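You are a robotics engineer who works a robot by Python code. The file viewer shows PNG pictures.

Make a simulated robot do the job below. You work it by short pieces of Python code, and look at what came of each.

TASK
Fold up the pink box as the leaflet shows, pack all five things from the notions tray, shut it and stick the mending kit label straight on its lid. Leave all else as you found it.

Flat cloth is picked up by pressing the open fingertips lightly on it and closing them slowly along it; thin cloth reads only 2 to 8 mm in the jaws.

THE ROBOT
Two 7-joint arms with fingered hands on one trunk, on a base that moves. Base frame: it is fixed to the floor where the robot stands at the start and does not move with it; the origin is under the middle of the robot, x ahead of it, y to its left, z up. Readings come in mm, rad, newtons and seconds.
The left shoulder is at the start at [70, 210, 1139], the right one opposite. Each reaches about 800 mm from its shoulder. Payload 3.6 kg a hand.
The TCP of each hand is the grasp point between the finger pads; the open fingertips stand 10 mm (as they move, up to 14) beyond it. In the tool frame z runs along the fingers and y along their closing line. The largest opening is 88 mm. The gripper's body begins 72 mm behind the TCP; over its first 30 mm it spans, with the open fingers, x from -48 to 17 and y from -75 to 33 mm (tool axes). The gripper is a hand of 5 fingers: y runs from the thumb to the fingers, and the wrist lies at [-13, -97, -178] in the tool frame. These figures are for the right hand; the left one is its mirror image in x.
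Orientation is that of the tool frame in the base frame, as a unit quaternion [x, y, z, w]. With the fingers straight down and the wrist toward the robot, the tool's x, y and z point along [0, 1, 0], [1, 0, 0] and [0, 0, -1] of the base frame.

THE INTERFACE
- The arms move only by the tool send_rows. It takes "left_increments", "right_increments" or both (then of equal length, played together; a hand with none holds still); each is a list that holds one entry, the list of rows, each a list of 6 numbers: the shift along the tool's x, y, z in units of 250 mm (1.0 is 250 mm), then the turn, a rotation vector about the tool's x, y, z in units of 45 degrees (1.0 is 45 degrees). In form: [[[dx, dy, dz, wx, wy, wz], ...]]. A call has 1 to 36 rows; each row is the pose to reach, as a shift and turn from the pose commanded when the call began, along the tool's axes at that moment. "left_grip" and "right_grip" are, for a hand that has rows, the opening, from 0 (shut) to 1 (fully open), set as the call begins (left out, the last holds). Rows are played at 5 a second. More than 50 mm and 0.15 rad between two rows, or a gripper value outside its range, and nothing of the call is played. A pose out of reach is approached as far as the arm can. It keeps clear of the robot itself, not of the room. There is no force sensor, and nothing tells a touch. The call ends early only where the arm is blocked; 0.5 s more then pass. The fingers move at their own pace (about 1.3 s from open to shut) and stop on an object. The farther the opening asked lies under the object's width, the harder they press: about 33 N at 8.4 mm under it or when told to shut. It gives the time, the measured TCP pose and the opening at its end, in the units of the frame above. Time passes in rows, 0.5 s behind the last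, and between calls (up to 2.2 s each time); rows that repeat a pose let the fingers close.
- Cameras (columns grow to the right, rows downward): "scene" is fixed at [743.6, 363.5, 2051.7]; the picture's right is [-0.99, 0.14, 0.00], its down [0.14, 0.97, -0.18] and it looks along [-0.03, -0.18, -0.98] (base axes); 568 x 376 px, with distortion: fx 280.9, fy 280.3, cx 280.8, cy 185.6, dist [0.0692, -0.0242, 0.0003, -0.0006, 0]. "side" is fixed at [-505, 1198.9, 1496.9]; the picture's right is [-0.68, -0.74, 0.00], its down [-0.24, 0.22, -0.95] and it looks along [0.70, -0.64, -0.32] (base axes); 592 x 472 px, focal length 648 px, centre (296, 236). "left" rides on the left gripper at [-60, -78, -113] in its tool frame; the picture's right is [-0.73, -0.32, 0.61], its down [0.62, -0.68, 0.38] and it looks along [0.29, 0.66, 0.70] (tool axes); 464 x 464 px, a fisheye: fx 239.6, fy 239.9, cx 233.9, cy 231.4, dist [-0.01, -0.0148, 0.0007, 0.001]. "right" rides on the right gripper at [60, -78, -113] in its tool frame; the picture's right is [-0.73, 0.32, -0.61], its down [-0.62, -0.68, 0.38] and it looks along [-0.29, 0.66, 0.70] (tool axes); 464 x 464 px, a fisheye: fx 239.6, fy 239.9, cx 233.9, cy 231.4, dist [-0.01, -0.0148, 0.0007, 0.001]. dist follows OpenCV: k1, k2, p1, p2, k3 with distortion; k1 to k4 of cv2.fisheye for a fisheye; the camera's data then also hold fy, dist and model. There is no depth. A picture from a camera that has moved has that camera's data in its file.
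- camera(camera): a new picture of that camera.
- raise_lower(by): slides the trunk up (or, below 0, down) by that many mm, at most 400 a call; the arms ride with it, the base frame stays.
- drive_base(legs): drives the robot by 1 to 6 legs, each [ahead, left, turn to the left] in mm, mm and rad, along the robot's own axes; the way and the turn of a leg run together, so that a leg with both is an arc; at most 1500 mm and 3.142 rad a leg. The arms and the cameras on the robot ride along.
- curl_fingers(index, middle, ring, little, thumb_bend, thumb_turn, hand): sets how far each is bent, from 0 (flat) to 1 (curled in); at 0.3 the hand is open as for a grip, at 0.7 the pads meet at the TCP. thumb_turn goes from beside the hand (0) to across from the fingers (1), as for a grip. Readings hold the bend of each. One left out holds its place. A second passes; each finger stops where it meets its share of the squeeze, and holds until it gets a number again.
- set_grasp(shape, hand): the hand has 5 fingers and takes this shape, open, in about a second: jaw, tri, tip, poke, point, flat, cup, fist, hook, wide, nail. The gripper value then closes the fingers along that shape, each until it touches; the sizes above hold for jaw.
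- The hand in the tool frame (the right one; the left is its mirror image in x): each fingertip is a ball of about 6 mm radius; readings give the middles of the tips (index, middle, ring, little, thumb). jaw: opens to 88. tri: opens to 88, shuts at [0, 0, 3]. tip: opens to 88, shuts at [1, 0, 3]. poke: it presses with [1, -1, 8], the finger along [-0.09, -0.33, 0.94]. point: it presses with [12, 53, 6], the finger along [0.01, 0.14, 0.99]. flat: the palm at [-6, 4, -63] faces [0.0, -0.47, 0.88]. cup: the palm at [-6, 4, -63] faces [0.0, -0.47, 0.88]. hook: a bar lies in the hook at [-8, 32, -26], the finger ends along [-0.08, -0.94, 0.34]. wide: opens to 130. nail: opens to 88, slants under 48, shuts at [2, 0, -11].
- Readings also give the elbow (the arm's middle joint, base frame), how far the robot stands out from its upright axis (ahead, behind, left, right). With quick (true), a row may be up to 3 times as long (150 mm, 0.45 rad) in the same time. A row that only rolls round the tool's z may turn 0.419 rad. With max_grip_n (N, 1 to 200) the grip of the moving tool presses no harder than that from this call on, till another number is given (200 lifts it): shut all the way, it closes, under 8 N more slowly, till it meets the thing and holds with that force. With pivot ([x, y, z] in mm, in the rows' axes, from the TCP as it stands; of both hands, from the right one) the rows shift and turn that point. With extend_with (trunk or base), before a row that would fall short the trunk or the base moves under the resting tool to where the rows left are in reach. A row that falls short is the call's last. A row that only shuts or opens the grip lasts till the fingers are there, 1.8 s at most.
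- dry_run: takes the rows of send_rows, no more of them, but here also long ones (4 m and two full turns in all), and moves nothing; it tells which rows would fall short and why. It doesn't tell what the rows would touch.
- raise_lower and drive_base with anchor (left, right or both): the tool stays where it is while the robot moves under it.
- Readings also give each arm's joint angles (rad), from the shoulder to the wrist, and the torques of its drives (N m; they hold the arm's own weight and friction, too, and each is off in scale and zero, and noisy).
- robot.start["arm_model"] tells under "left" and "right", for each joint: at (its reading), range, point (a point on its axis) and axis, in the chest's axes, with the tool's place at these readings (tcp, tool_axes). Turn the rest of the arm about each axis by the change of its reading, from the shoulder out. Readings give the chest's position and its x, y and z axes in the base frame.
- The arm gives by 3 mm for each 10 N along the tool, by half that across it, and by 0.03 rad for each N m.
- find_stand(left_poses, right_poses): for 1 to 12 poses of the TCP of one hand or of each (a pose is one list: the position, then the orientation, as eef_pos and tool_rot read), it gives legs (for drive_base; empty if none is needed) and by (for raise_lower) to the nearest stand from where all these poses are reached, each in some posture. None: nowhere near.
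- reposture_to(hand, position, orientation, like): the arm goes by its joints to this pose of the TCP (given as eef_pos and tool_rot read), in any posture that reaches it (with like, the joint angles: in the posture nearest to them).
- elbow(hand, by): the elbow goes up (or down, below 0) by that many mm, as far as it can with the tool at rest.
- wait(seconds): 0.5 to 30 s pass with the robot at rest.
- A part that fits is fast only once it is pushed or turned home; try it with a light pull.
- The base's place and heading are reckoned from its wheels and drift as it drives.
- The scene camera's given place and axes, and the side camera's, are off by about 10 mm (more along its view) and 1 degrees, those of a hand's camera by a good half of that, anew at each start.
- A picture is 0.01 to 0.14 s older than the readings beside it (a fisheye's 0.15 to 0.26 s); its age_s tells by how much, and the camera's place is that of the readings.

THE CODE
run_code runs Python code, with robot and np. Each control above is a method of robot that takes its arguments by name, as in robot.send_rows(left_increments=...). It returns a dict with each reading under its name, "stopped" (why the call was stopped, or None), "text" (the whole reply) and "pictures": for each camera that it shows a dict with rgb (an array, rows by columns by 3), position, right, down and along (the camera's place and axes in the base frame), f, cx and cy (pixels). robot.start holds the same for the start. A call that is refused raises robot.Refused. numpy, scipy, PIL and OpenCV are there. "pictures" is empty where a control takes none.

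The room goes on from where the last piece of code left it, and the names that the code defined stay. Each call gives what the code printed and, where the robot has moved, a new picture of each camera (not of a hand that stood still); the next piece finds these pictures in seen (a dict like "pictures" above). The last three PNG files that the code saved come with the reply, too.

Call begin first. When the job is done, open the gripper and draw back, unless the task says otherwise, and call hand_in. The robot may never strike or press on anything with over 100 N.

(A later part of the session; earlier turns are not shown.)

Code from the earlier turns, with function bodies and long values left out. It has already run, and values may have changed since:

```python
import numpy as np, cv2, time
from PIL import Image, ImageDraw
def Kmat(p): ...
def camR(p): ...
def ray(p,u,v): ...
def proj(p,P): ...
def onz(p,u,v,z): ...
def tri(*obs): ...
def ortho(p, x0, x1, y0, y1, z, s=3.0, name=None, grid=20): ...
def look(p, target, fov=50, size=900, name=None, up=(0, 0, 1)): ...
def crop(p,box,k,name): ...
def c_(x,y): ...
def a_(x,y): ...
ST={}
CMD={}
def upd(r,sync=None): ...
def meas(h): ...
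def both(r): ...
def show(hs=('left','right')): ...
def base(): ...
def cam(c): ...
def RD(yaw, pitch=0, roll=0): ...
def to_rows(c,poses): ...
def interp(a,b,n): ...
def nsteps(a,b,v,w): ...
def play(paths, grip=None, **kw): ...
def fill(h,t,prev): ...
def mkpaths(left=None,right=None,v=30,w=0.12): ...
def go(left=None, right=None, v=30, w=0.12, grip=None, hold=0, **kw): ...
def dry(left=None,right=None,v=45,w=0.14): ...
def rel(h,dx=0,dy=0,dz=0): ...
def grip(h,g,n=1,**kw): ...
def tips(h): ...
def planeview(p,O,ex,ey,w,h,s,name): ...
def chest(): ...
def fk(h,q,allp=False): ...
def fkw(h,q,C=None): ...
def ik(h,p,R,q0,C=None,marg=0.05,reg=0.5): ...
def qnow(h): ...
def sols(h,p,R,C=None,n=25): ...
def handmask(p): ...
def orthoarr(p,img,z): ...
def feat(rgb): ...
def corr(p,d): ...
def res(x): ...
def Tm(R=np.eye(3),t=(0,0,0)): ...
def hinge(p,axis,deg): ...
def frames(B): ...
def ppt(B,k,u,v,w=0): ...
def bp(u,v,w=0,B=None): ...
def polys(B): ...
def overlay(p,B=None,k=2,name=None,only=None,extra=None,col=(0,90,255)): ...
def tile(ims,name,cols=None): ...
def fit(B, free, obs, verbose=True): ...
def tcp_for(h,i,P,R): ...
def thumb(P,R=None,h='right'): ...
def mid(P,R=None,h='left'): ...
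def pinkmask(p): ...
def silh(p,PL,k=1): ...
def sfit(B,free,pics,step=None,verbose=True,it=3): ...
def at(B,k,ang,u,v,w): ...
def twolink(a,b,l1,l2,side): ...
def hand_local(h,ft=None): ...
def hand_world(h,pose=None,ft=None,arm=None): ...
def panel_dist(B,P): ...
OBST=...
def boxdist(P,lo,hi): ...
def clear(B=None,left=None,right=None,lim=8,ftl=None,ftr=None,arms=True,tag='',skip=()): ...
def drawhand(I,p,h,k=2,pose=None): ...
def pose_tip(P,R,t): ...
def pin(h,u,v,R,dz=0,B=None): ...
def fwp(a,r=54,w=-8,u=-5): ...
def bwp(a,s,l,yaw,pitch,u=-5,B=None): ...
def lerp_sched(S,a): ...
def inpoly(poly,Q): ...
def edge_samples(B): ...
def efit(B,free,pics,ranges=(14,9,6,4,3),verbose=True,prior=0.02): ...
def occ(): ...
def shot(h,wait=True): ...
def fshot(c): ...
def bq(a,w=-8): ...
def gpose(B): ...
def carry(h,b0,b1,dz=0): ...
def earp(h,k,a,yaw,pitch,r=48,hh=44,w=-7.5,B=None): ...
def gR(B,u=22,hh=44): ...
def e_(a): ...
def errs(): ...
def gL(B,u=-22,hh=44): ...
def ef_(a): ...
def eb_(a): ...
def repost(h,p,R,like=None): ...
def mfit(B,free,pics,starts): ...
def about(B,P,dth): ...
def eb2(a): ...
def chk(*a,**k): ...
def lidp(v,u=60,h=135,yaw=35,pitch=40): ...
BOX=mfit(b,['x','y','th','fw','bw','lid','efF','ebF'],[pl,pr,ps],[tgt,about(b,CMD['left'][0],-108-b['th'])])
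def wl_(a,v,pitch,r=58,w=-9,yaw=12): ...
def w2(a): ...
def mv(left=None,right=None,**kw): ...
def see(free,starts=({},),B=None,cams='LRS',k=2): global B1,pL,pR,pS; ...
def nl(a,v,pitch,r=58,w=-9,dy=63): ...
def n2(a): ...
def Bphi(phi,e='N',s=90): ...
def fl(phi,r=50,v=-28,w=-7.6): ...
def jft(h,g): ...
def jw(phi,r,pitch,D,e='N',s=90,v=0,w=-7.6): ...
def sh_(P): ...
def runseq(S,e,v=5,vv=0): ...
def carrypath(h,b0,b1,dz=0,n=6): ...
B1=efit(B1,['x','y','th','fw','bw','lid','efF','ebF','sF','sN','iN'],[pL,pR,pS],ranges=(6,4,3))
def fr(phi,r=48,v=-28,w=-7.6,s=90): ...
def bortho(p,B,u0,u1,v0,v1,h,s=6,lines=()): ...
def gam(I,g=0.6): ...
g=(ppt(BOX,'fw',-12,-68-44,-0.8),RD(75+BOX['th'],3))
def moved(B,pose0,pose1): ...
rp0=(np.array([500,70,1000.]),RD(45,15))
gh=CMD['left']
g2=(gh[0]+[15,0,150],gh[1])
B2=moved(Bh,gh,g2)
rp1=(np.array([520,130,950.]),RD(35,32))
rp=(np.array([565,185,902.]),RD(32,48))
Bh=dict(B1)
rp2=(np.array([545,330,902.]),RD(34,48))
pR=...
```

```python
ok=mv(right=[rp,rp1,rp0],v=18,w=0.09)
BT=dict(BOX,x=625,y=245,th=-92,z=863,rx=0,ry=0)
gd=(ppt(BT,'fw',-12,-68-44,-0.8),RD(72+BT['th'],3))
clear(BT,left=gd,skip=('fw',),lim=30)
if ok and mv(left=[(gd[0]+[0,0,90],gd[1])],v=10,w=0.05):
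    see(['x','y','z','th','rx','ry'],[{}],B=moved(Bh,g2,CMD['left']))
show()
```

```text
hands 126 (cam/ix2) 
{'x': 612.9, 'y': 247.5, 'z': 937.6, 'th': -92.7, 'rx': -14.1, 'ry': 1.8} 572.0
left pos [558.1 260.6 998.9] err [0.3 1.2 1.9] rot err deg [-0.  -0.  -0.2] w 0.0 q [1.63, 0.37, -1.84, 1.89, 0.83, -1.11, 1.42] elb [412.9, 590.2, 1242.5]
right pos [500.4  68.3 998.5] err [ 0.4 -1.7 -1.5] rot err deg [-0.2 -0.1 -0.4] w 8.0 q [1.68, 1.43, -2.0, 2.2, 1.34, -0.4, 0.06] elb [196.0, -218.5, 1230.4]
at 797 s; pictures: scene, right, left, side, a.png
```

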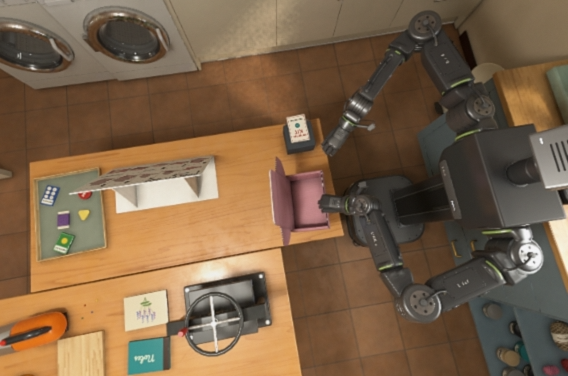

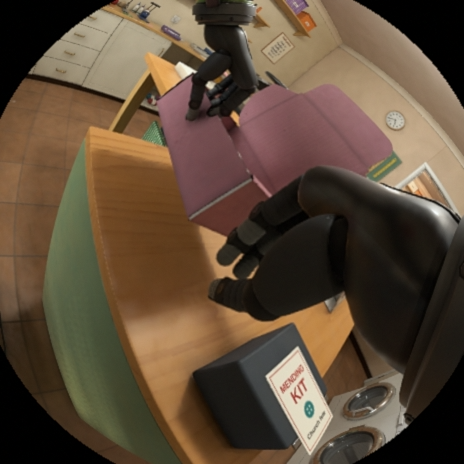

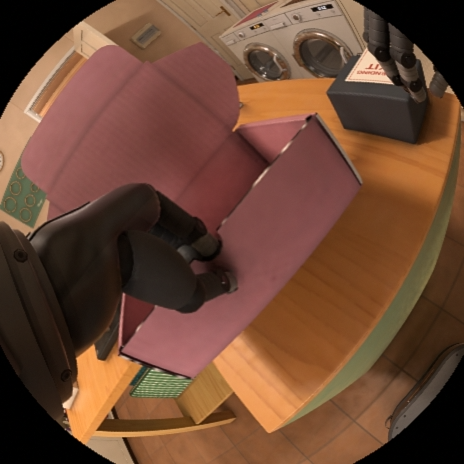

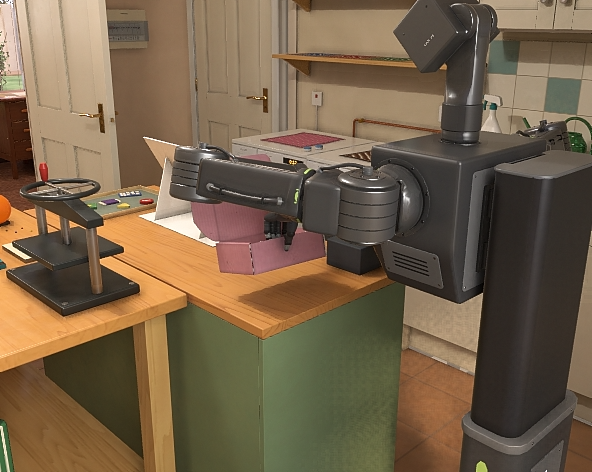

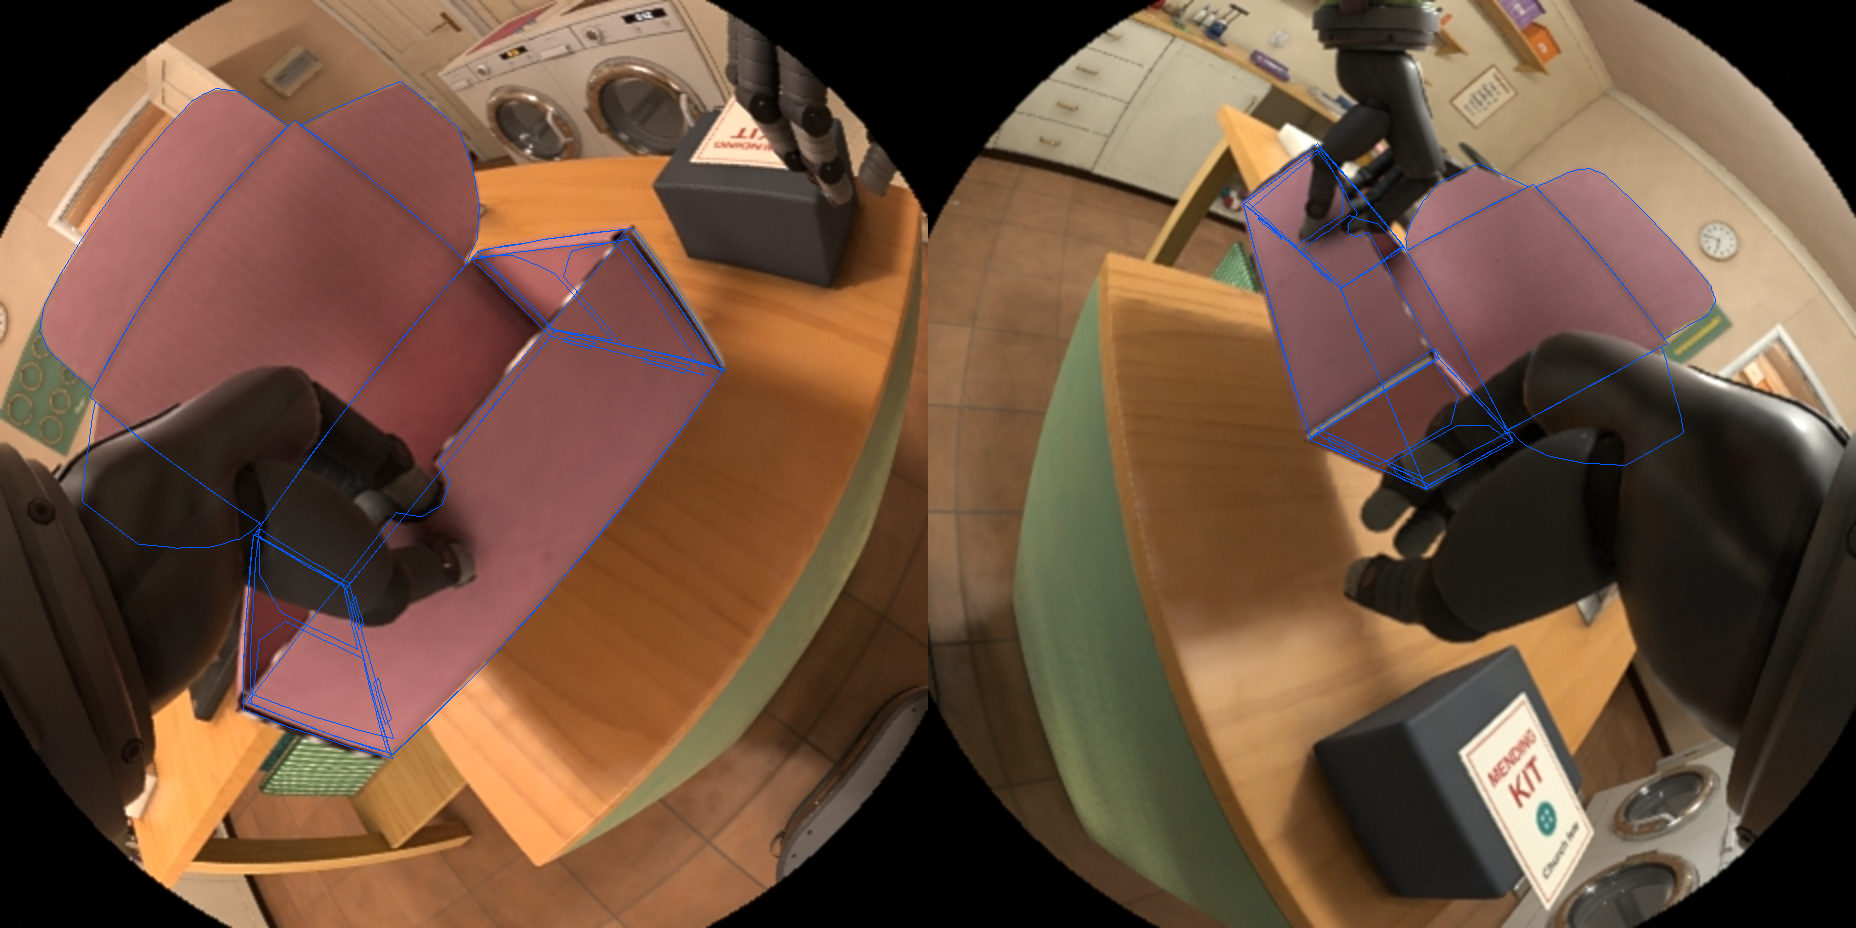

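```python
if mv(left=[gd[0]+[0,0,36]],v=10) and mv(left=[gd[0]+[-6,0,0]],v=4):
    show(['left'])
    grip('left',0.4,1)
    mv(left=[rel('left',dz=85)],v=14)
see(['x','y','th','fw','bw','lid','sN','sF'],[{},dict(th=-88),dict(x=612)],B=dict(BT,x=619))
show()
```

```text
left pos [554.2 259.5 908.7] err [2.4 0.1 1.7] rot err deg [-0.  -0.3 -0.2] w 0.0 q [1.46, 0.33, -1.94, 1.79, 0.6, -1.04, 1.52] elb [412.6, 574.7, 1189.2]
{'x': 618.2, 'y': 241.3, 'th': -95.8, 'fw': 90.9, 'bw': 92.9, 'lid': -8.2, 'sN': 89.3, 'sF': 88.4} 715.0
left pos [552.9 259.4 992.7] err [1.1 0.  0.7] rot err deg [-0.1 -0.2 -0.2] w 34.2 q [1.61, 0.37, -1.84, 1.9, 0.8, -1.13, 1.43] elb [409.5, 590.0, 1237.7]
right pos [500.3  68.3 998.5] err [ 0.3 -1.7 -1.5] rot err deg [-0.2 -0.1 -0.4] w 8.0 q [1.75, 1.42, -2.08, 2.2, 1.34, -0.38, 0.06] elb [192.4, -218.9, 1231.0]
at 805 s; pictures: scene, left, side, a.png
```

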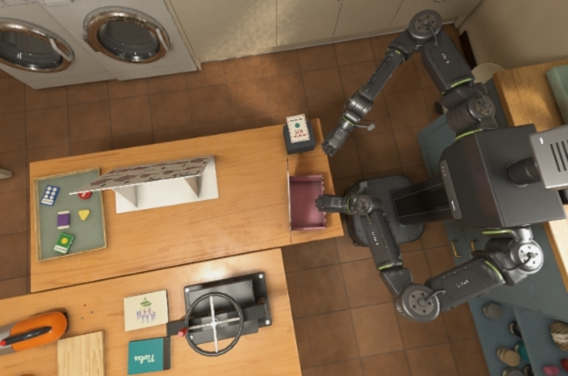

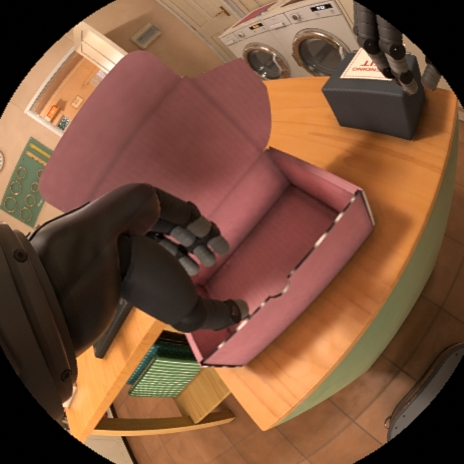

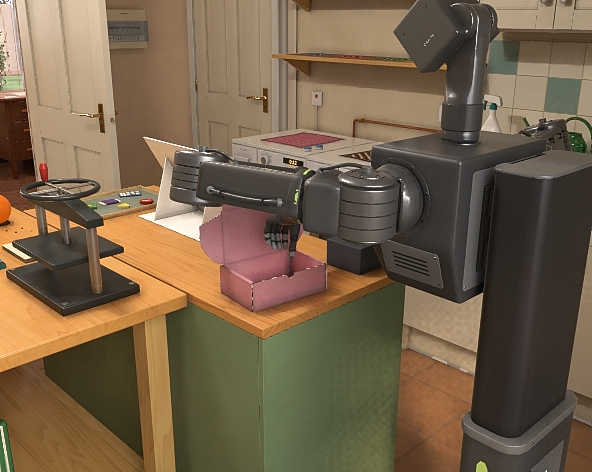

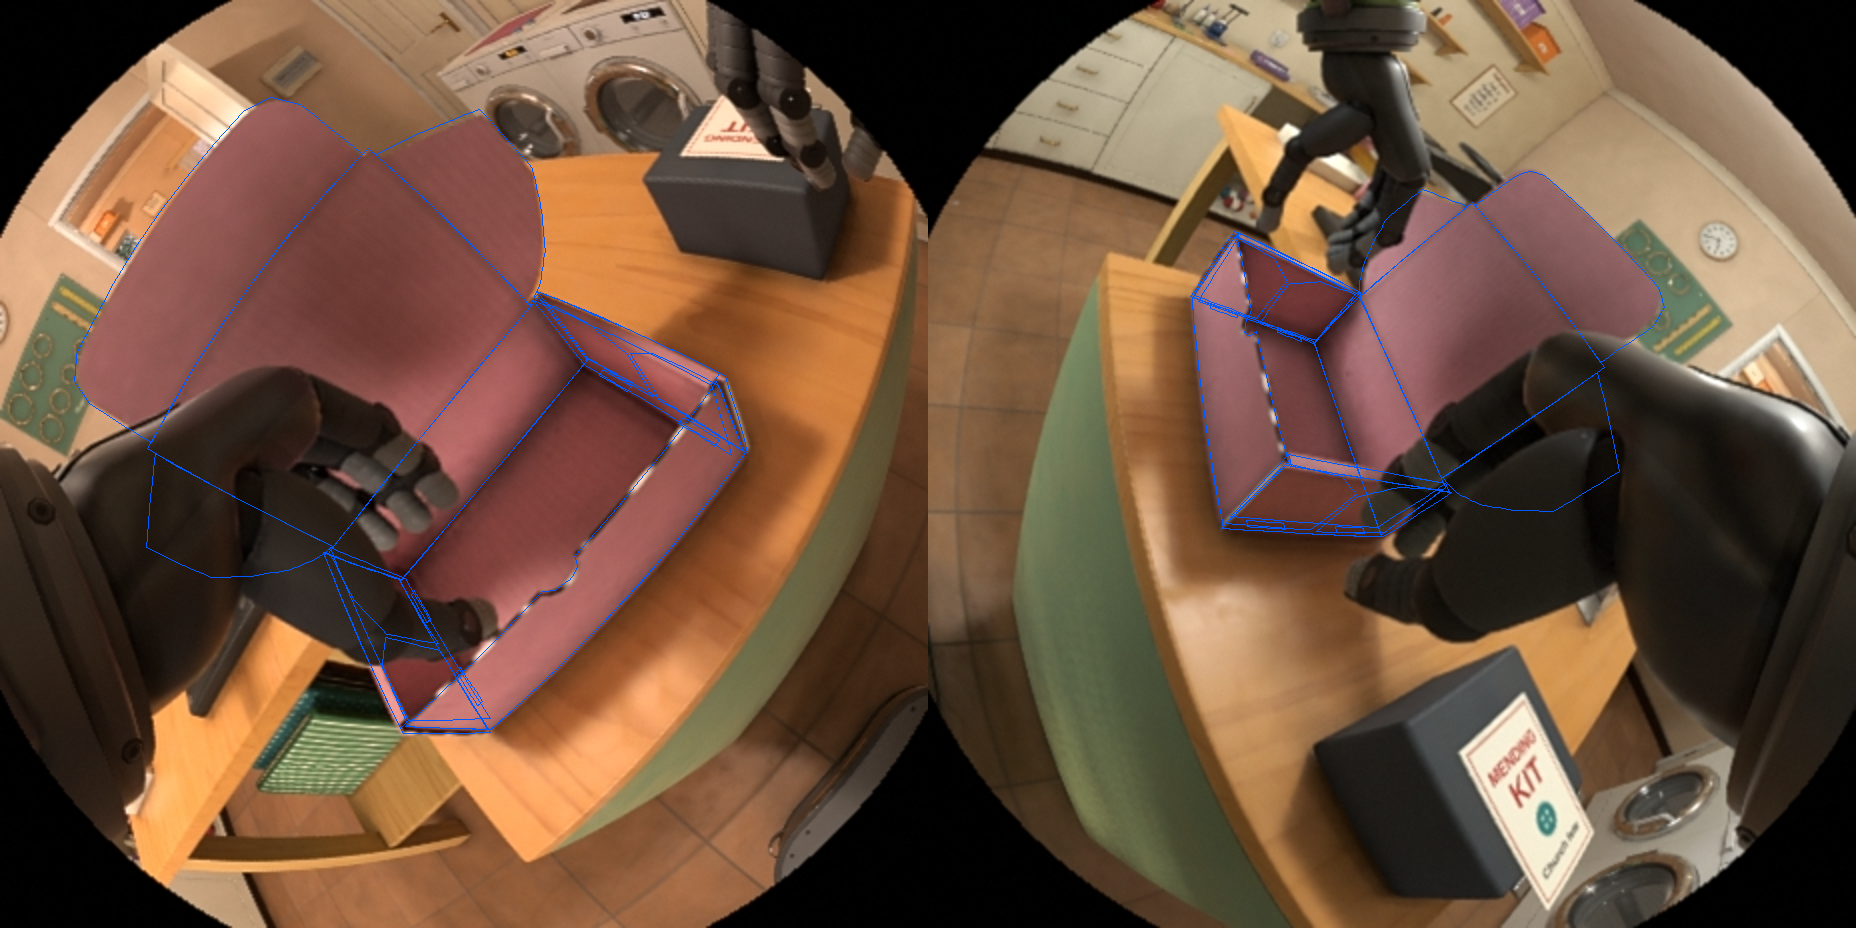

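```python
BOX.update({k:B1[k] for k in ('x','y','th')}); BOX.update(z=863,rx=0,ry=0,fw=91,bw=91,lid=-6)
BOX_END=dict(BOX); pC_end=fshot('scene')
mv(left=[(np.array([530,420,1010.]),RD(-15,5))],right=[(np.array([530,150,1010.]),RD(15,5))],v=20)
base(); show()
both(robot.raise_lower(by=230)); base(); show()
```

```text
t 807.5 base [50.5, 289.8, 0.008] chest [52.1, 291.1, 1233.9] out [535.0, 267.0, 506.0, 516.0] trunk [-770.0, 170.0]
left pos [ 529.9  422.2 1009.6] err [-0.1  2.2 -0.4] rot err deg [-0.1 -0.1 -0.1] w 34.2 q [1.72, 0.91, -1.94, 2.24, 0.74, -1.04, 1.36] elb [325.2, 728.5, 1249.9]
right pos [ 530.6  150.  1009.7] err [ 0.6  0.  -0.3] rot err deg [-0.2 -0.2 -0.1] w 8.0 q [1.63, 0.98, -1.83, 2.26, 0.74, -1.08, 1.28] elb [316.6, -160.9, 1236.4]
t 810.2 base [50.5, 289.8, 0.008] chest [50.5, 291.9, 1406.8] out [535.0, 267.0, 505.0, 516.0] trunk [-940.0, 0.0]
left pos [ 530.1  422.6 1180.3] err [0. 0. 0.] rot err deg [0. 0. 0.] w 34.2 q [1.71, 0.91, -1.94, 2.24, 0.73, -1.04, 1.36] elb [323.1, 730.2, 1425.3]
right pos [ 531.1  149.8 1180.2] err [0. 0. 0.] rot err deg [0. 0. 0.] w 8.0 q [1.63, 0.98, -1.85, 2.25, 0.73, -1.07, 1.29] elb [318.5, -155.7, 1411.2]
at 810 s; pictures: scene, right, left, side
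```

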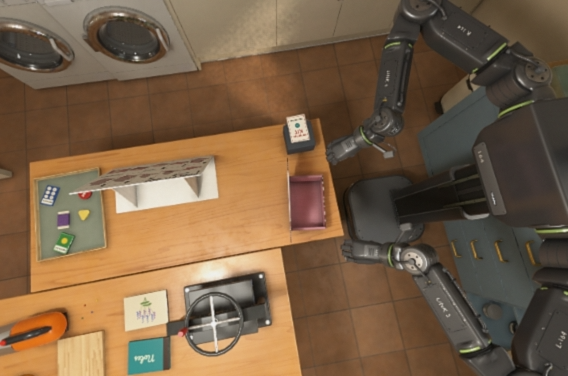

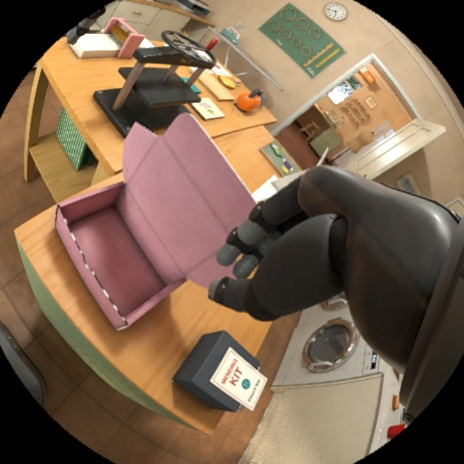

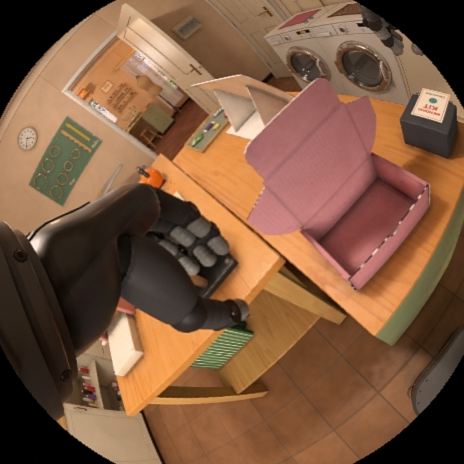

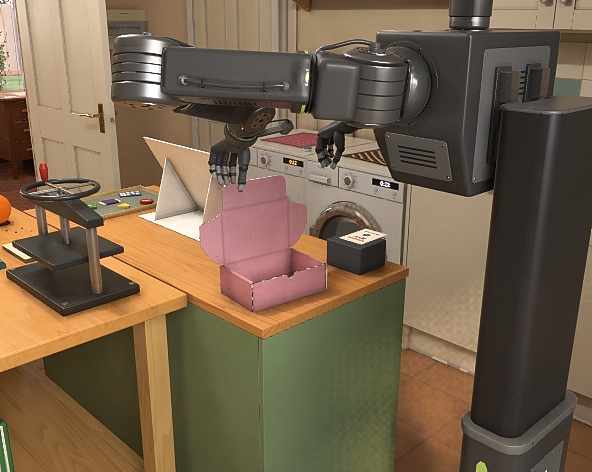

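```python
def drive_to(x,y,hd=None,split=False):
    X,Y,H=ST['robot x, y, heading']; c,s=np.cos(H),np.sin(H); dx,dy=x-X,y-Y
    legs=[[float(c*dx+s*dy),float(-s*dx+c*dy),0.]]
    if hd is not None and abs(hd-H)>0.01: legs.append([0.,0.,float(hd-H)])
    r=both(robot.drive_base(legs=legs)); base(); return r
mv(left=[rel('left',dz=55)],right=[rel('right',dz=55)],v=20)
drive_to(130,-460,np.pi/2)
show()
```

```text
t 819.2 base [127.1, -464.7, 1.543] chest [128.2, -464.0, 1406.7] out [535.0, 267.0, 508.0, 517.0] trunk [-941.0, -1.0]
left pos [  15.3   19.2 1236.8] err [0. 0. 0.] rot err deg [0. 0. 0.] w 34.2 q [1.82, 0.93, -1.86, 2.26, 0.92, -1.1, 1.27] elb [-305.8, -183.5, 1448.1]
right pos [ 285.9   11.4 1235.8] err [0. 0. 0.] rot err deg [0. 0. 0.] w 8.0 q [1.74, 0.99, -1.77, 2.27, 0.92, -1.13, 1.21] elb [585.7, -218.3, 1432.1]
at 819 s; pictures: scene, right, left, side
```

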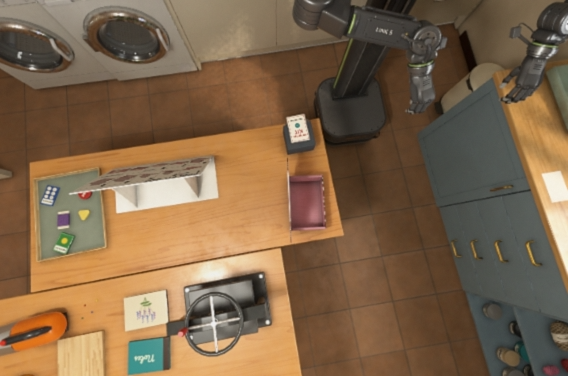

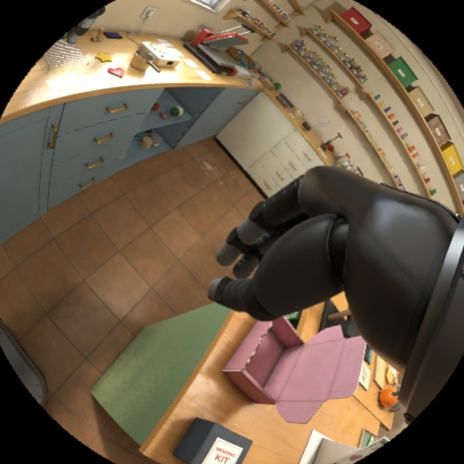

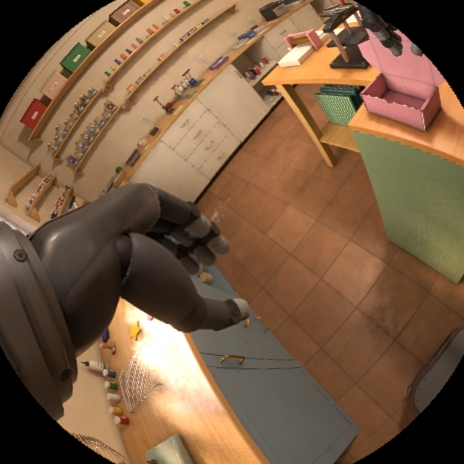

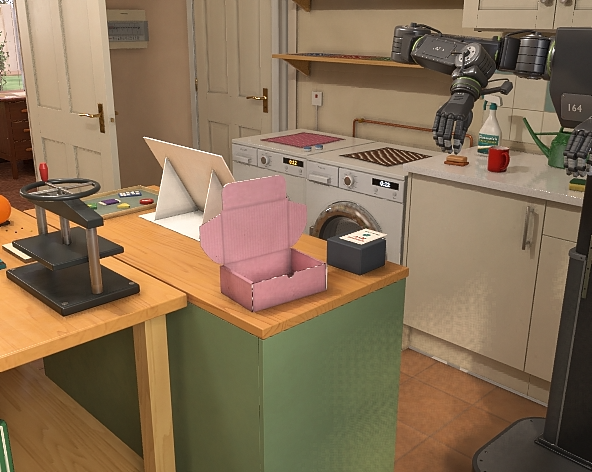

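```python
see(['x','y','th'],[{},dict(x=640),dict(x=598),dict(y=262),dict(y=220)],cams='LR')
both(robot.drive_base(legs=[[0,0,float(np.pi/2-ST['robot x, y, heading'][2])]]))
drive_to(1450,-490)
show()
pL=shot('left'); pR=shot('right',False)
tile([ortho(pL,1400,1800,-160,400,862,1.6,grid=50),ortho(pR,1400,1800,-160,400,862,1.6,grid=50)],'b.png')
```

```text
{'x': 629.7, 'y': 221.0, 'th': -96.5} 608.0
t 827.8 base [1434.0, -493.7, 1.571] chest [1436.1, -493.3, 1406.1] out [535.0, 267.0, 507.0, 518.0] trunk [-941.0, -1.0]
left pos [1308.3  -12.4 1237. ] err [0. 0. 0.] rot err deg [0. 0. 0.] w 34.2 q [1.82, 0.93, -1.86, 2.26, 0.92, -1.1, 1.27] elb [993.6, -225.5, 1448.1]
right pos [1579.   -13.9 1235.1] err [0. 0. 0.] rot err deg [0. 0. 0.] w 8.0 q [1.74, 0.99, -1.77, 2.27, 0.92, -1.13, 1.21] elb [1885.3, -233.8, 1430.9]
at 828 s; pictures: scene, right, left, side, a.png, b.png
```

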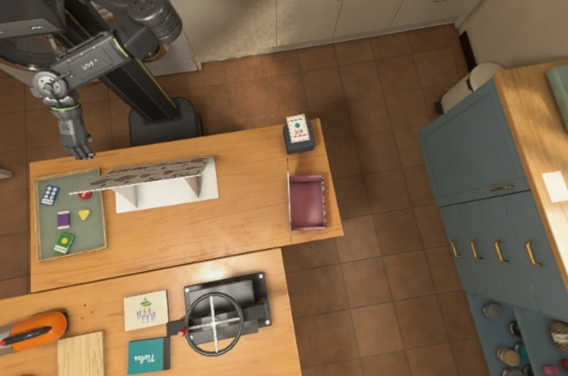

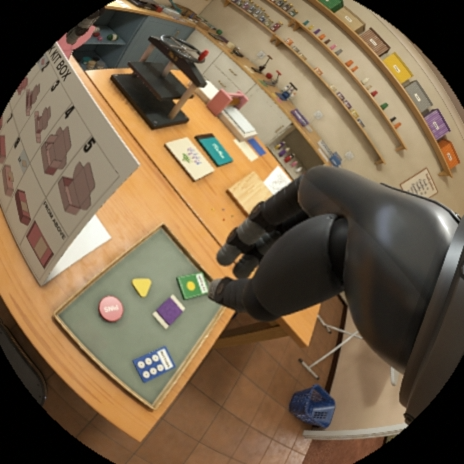

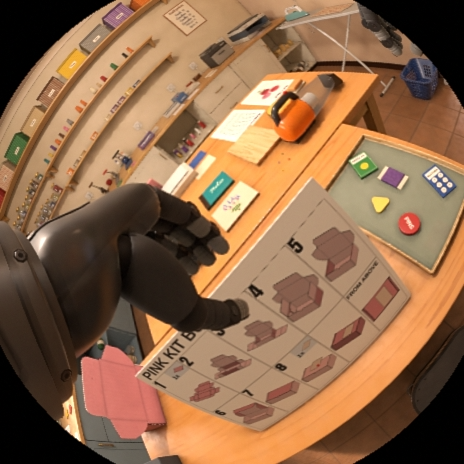

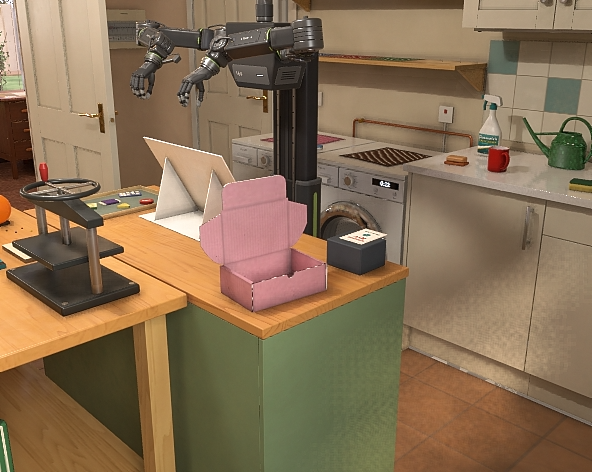

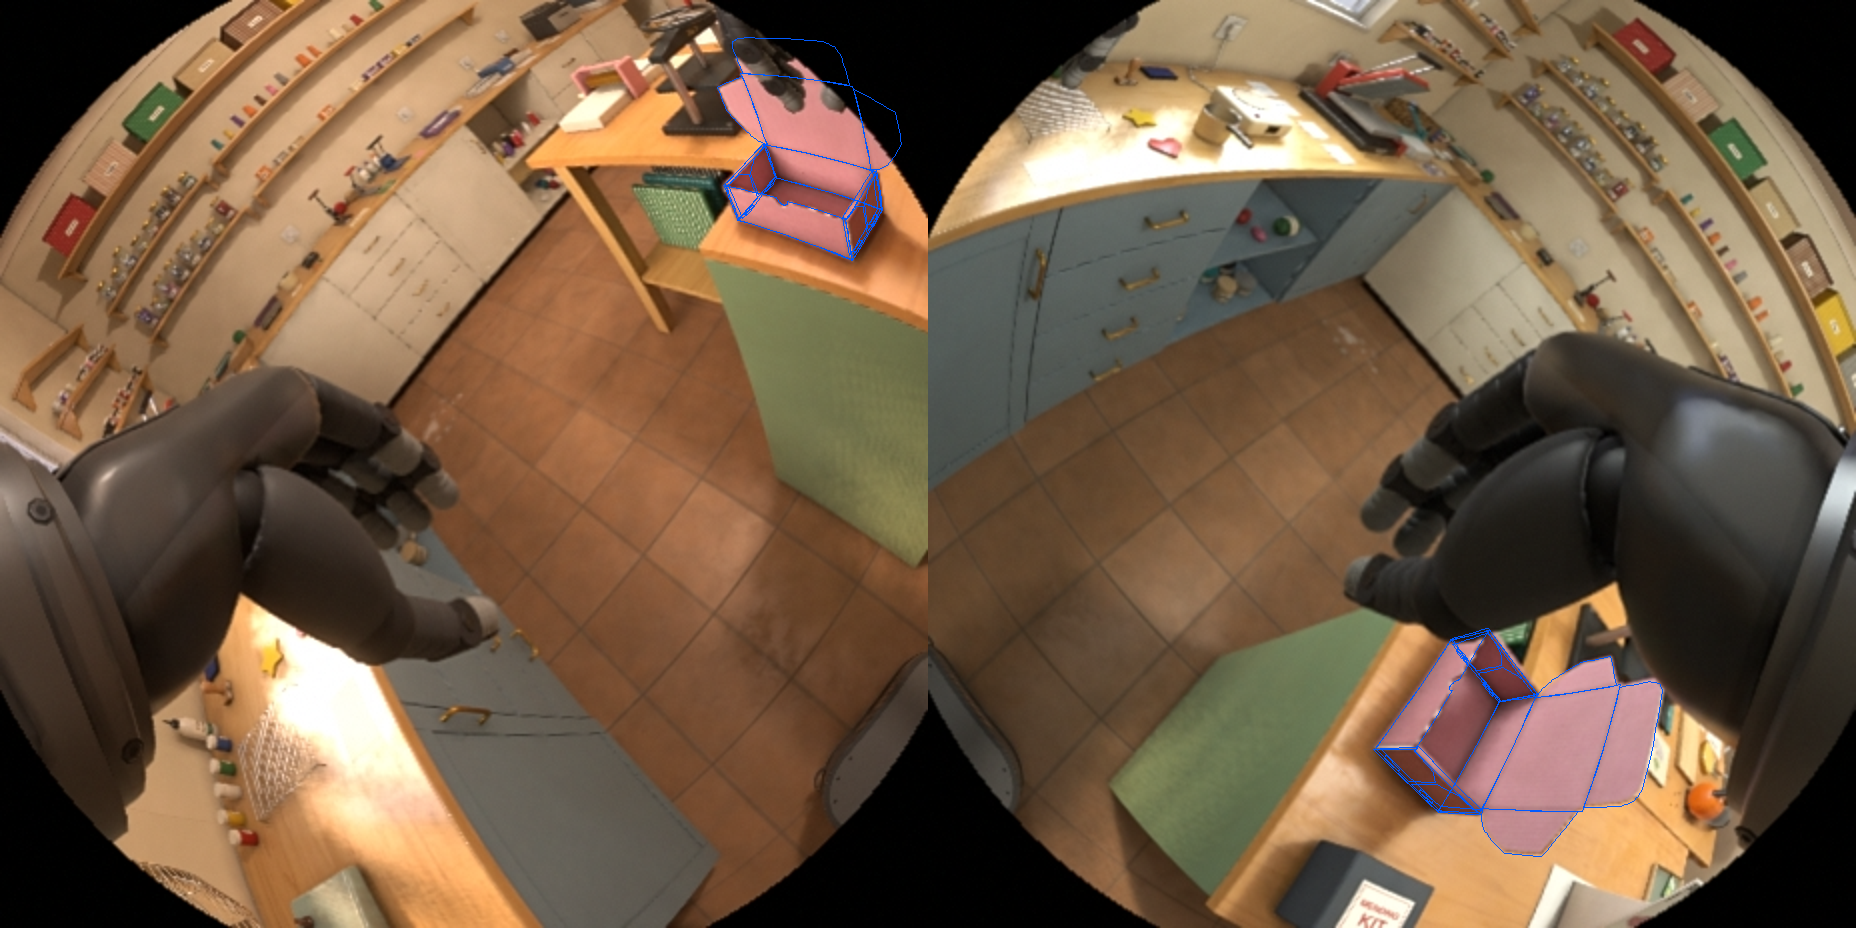

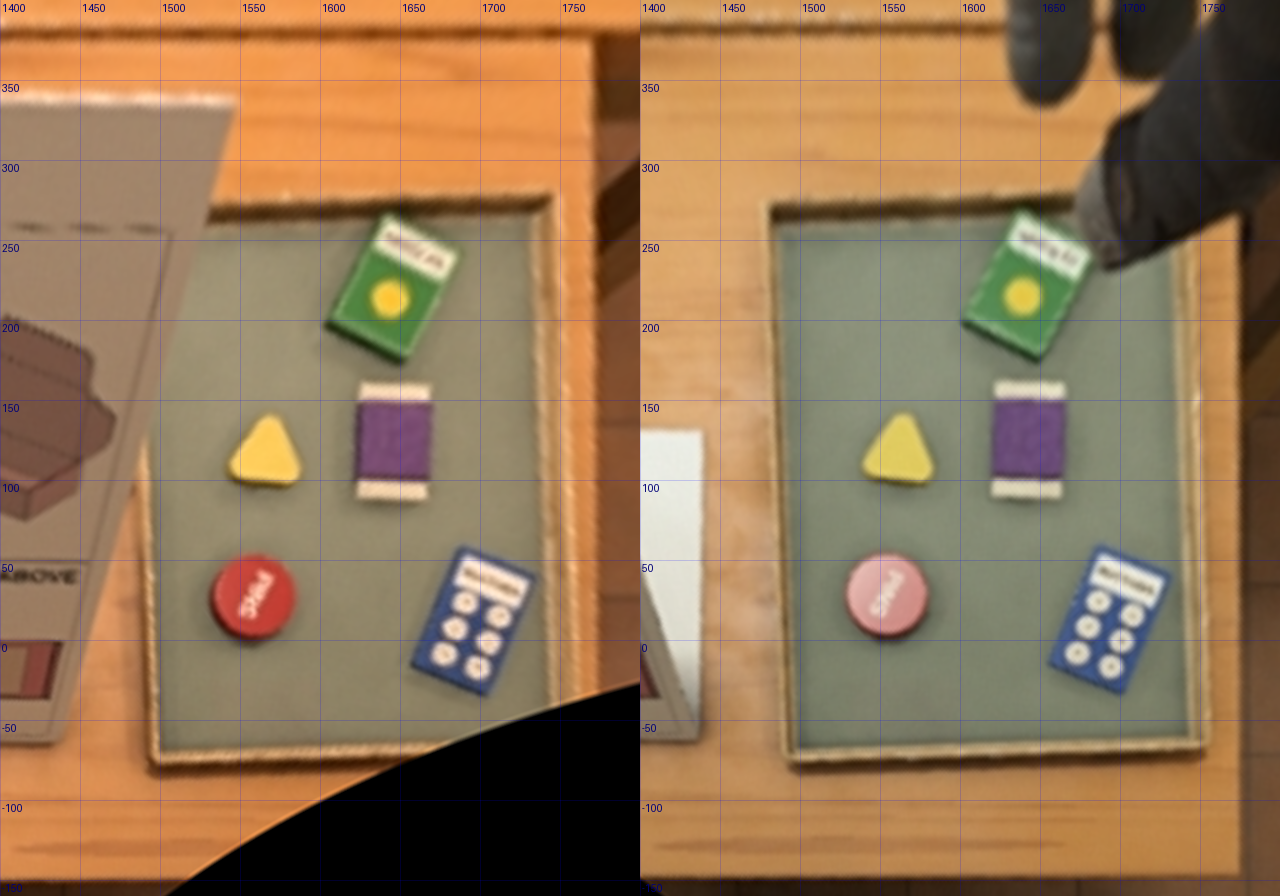

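```python
OB0=dict(OBST); OB0['disp']=((546,-135,861),(672,18,940))
def setoff(dx,dy):
    for k,(lo,hi) in OB0.items(): OBST[k]=(tuple(np.array(lo)+[dx,dy,0]),tuple(np.array(hi)+[dx,dy,0]))
setoff(28,-22); BOX.update(x=BOX_END['x']+20,y=BOX_END['y']-21)
V=[(np.array([1600,-20,1000.]),RD(90,0)),(np.array([1700,-30,930.]),RD(85,10)),(np.array([1690,130,930.]),RD(90,10))]
for w_ in V: clear(BOX,right=w_,lim=40)
PT=[]
for w_ in V:
    if not mv(right=[w_],v=25): break
    PT.append(shot('right'))
show()
tile([Image.fromarray(p['rgb']).resize((928,928),Image.BICUBIC) for p in PT],'b.png',2)
```

```text
hands 241 (thT/cam) 
 hands 365 (thT/cam) 
 hands 340 (ixT/cam) 
left pos [1307.9  -12.3 1236.9] err [-0.4  0.1 -0.1] rot err deg [-0.  -0.1 -0. ] w 34.2 q [1.82, 0.93, -1.86, 2.26, 0.92, -1.1, 1.27] elb [993.6, -225.5, 1448.1]
right pos [1690.5  129.2  932.1] err [ 0.5 -0.8  2.1] rot err deg [ 0.1  0.  -0.2] w 8.0 q [1.13, 0.64, -1.95, 1.15, 0.16, -0.46, 1.73] elb [1808.2, -191.5, 1285.2]
at 837 s; pictures: scene, right, side, b.png
```

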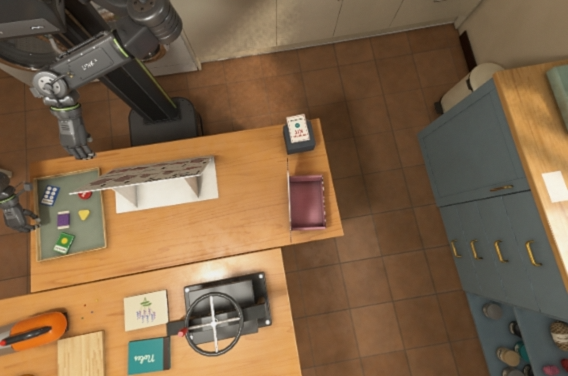

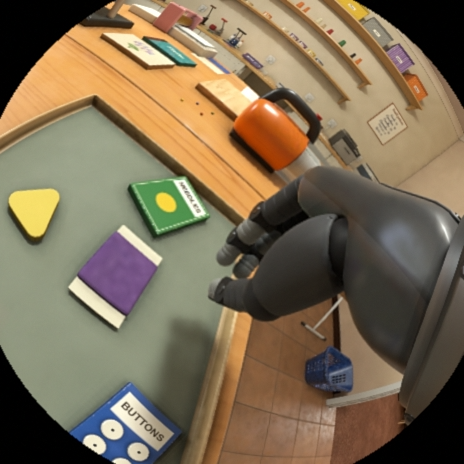

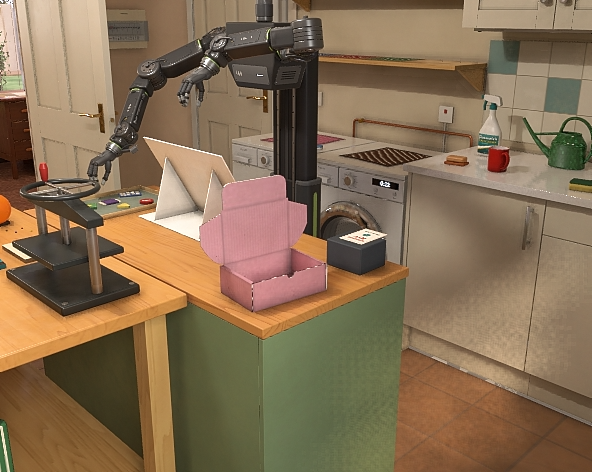

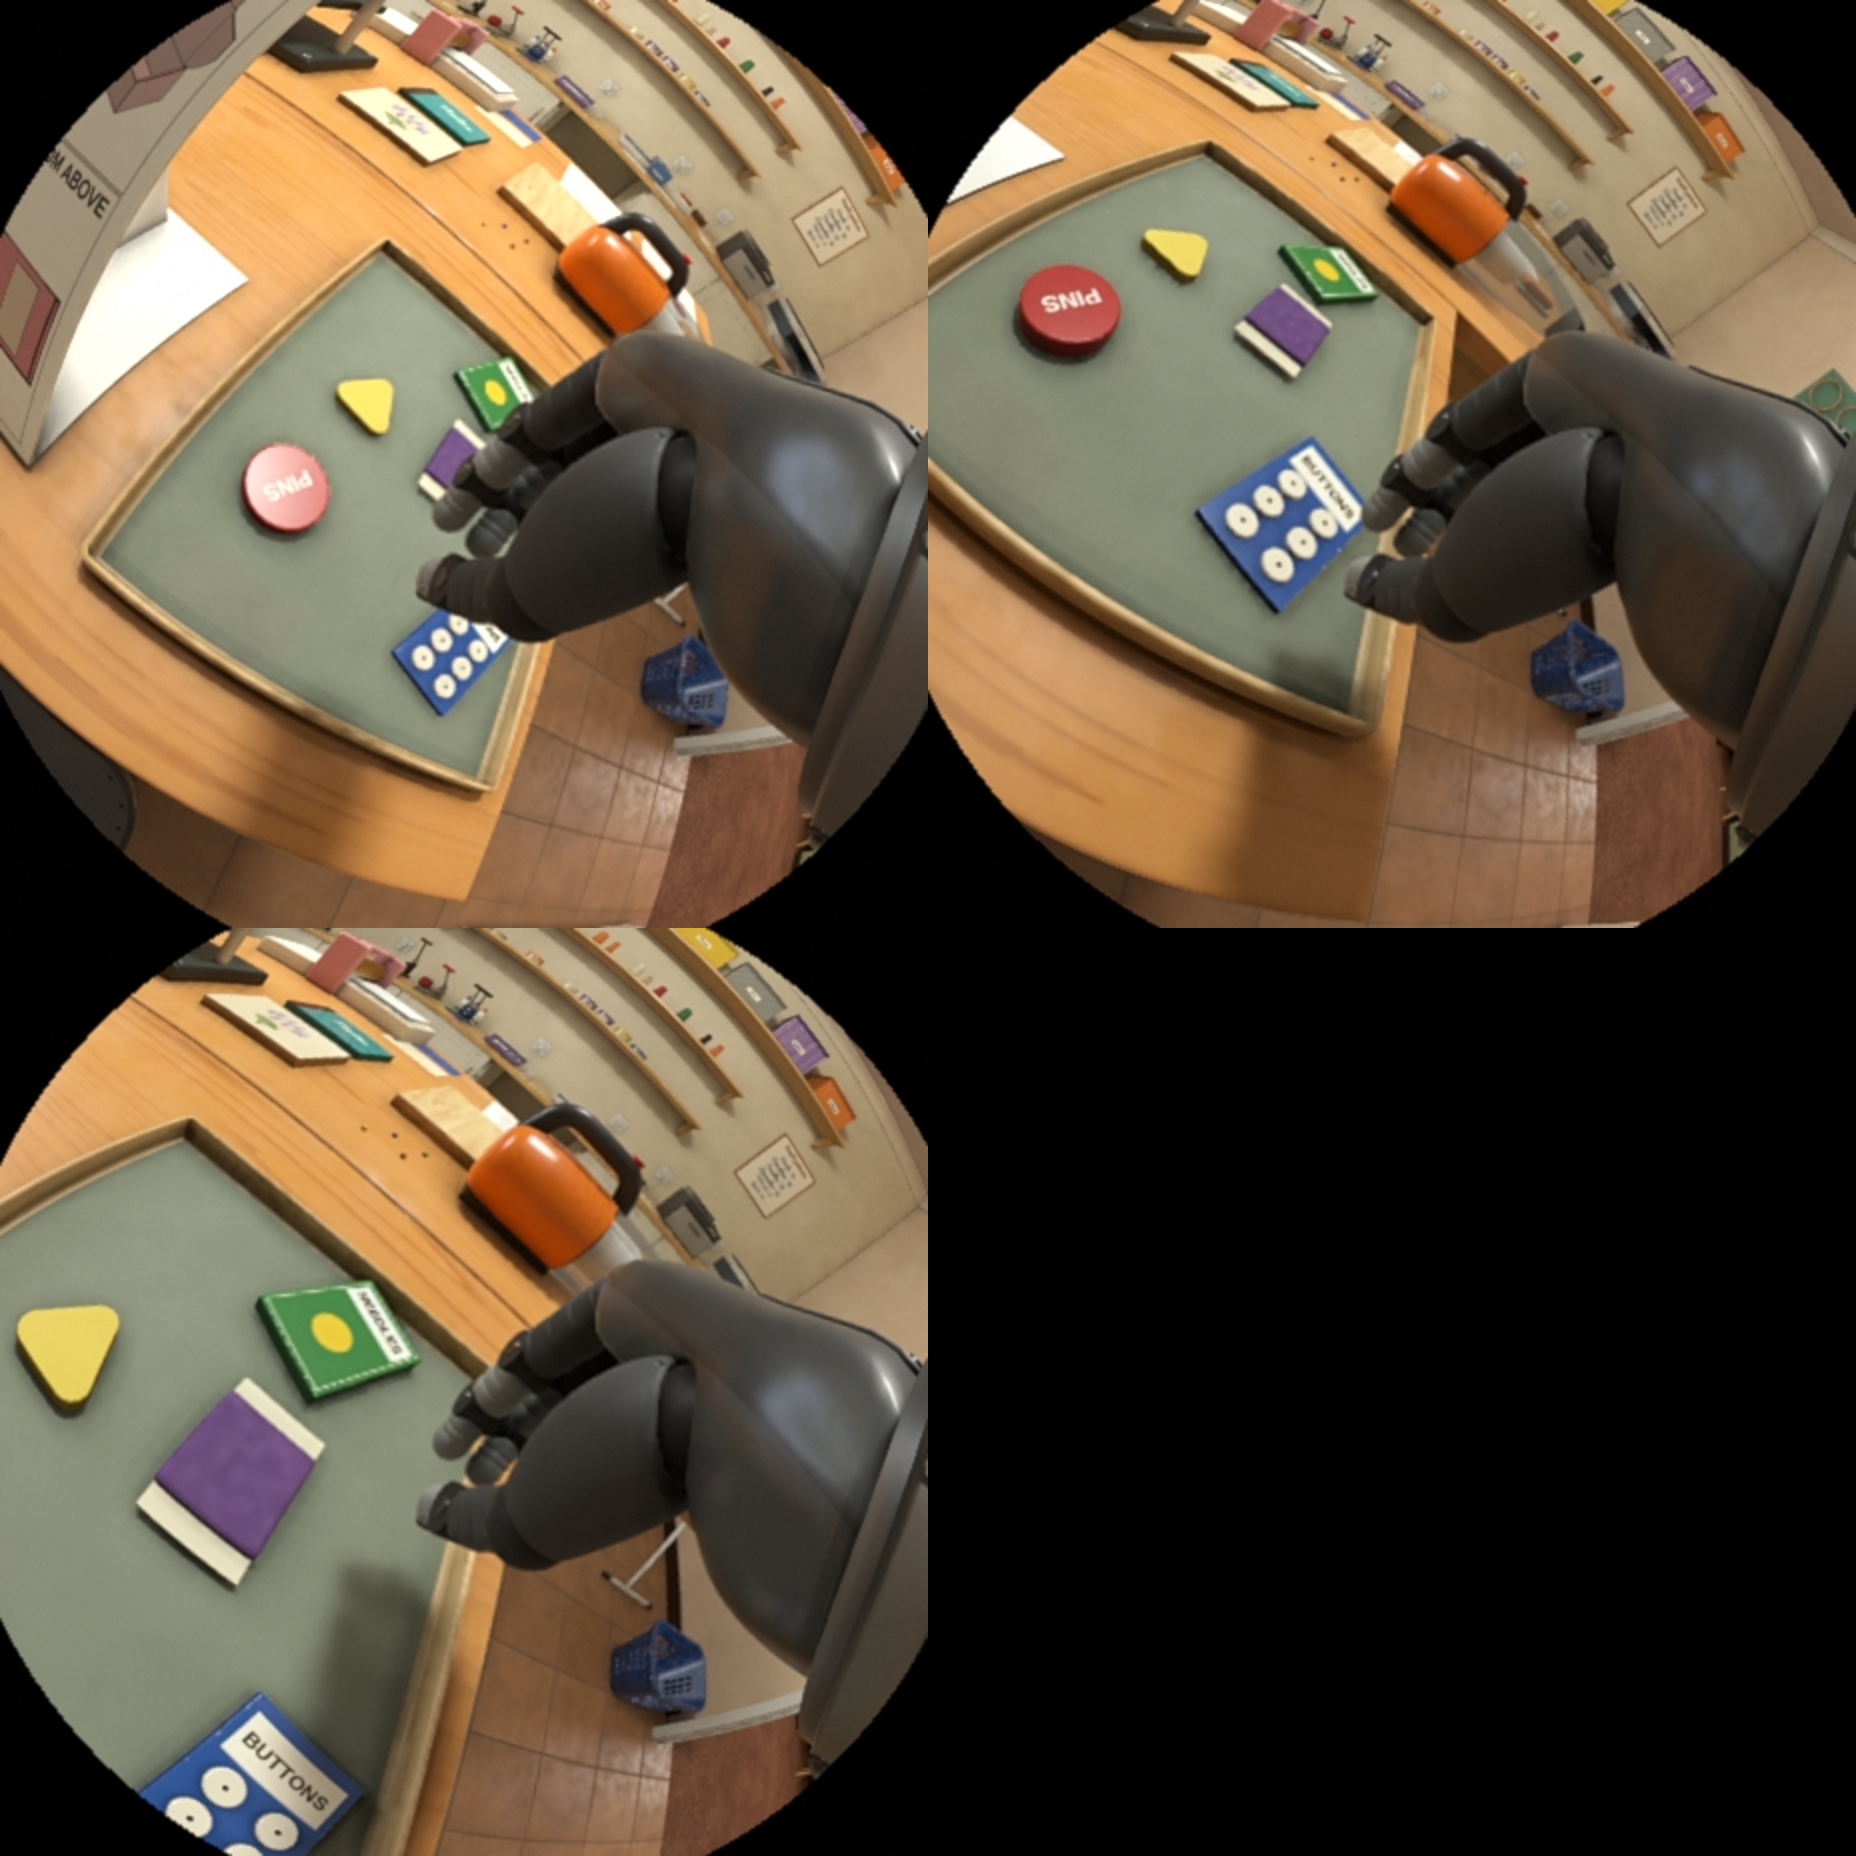

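```python
def px(i,x,y):
    ox,oy=[(0,0),(928,0),(0,928)][i]; return (PT[i],(x-ox)/2-0.25,(y-oy)/2-0.25)
F={'btn_bl':[px(0,393,650),px(1,1198,510)],'btn_br':[px(0,441,713),px(1,1279,609)],'btn_tl':[px(1,1312,437),px(2,260,1693)],
 'thr_bl':[px(0,419,485),px(1,1236,330),px(2,137,1501)],'thr_br':[px(1,1295,377),px(2,238,1584)],'thr_tl':[px(0,460,420),px(1,1286,284),px(2,247,1379)],'thr_tr':[px(1,1333,322),px(2,325,1445)],
 'ndl_sun':[px(0,495,394),px(1,1326,270),px(2,332,1333)],'ndl_bl':[px(0,457,372),px(1,1283,246),px(2,261,1295)],'ndl_br':[px(1,1322,299),px(2,313,1398)],'ndl_tl':[px(1,1339,247),px(2,370,1282)],'ndl_tr':[px(1,1377,294),px(2,419,1358)],
 'pins':[px(0,287,486),px(1,1071,301)],'chalk':[px(0,369,400),px(1,1180,247),px(2,68,1343)],
 'tray_fl_in':[px(0,386,254),px(1,1208,157),px(2,190,1139)],'tray_fl_top':[px(0,387,241),px(1,1208,142),px(2,189,1120)]}
for k,o in F.items():
    X,e=tri(*o); print(k,X.round(1),e.round(1))
ims=[look(PT[1],(1693,13,866),38,620)['rgb'],look(PT[1],(1556,27,870),22,620)['rgb'],look(PT[1],(1563,112,868),14,620)['rgb'],look(PT[1],(1644,122,868),20,620)['rgb'],look(PT[2],(1642,218,868),22,620)['rgb'],look(PT[2],(1563,112,868),22,620)['rgb']]
tile(ims,'b.png',3)
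tile([ortho(PT[0],1470,1770,-90,290,870,2.4,grid=20),ortho(PT[2],1470,1770,-90,290,870,2.4,grid=20)],'c.png')
```

```text
btn_bl [1653.7  -12.5  865.9] [0.2 0.2]
btn_br [1699.1  -31.1  866.1] [0.6 0.6]
btn_tl [1683.    58.5  869. ] [0.5 0.5]
thr_bl [1619.3   88.7  869.2] [0.5 0.7 0.9]
thr_br [1660.5   87.3  870.1] [0.1 0.1]
thr_tl [1621.9  156.   871.8] [0.5 0.8 0.6]
thr_tr [1661.8  153.3  873.6] [0. 0.]
ndl_sun [1636.2  205.4  874.2] [0.4 0.2 0.2]
ndl_bl [1600.4  195.8  871.9] [0.6 0.8 0.6]
ndl_br [1647.2  168.8  873.2] [0. 0.]
ndl_tl [1632.5  258.2  873.6] [1.1 1.1]
ndl_tr [1679.5  236.9  872.6] [0. 0.]
pins [1553.3   26.7  873.2] [0.5 0.5]
chalk [1561.   113.   871.8] [0.7 0.7 0.7]
tray_fl_in [1489.   259.8  865.1] [0.2 0.8 0.8]
tray_fl_top [1482.4  258.2  876.5] [0.3 0.2 0.1]
at 837 s; pictures: b.png, c.png
```

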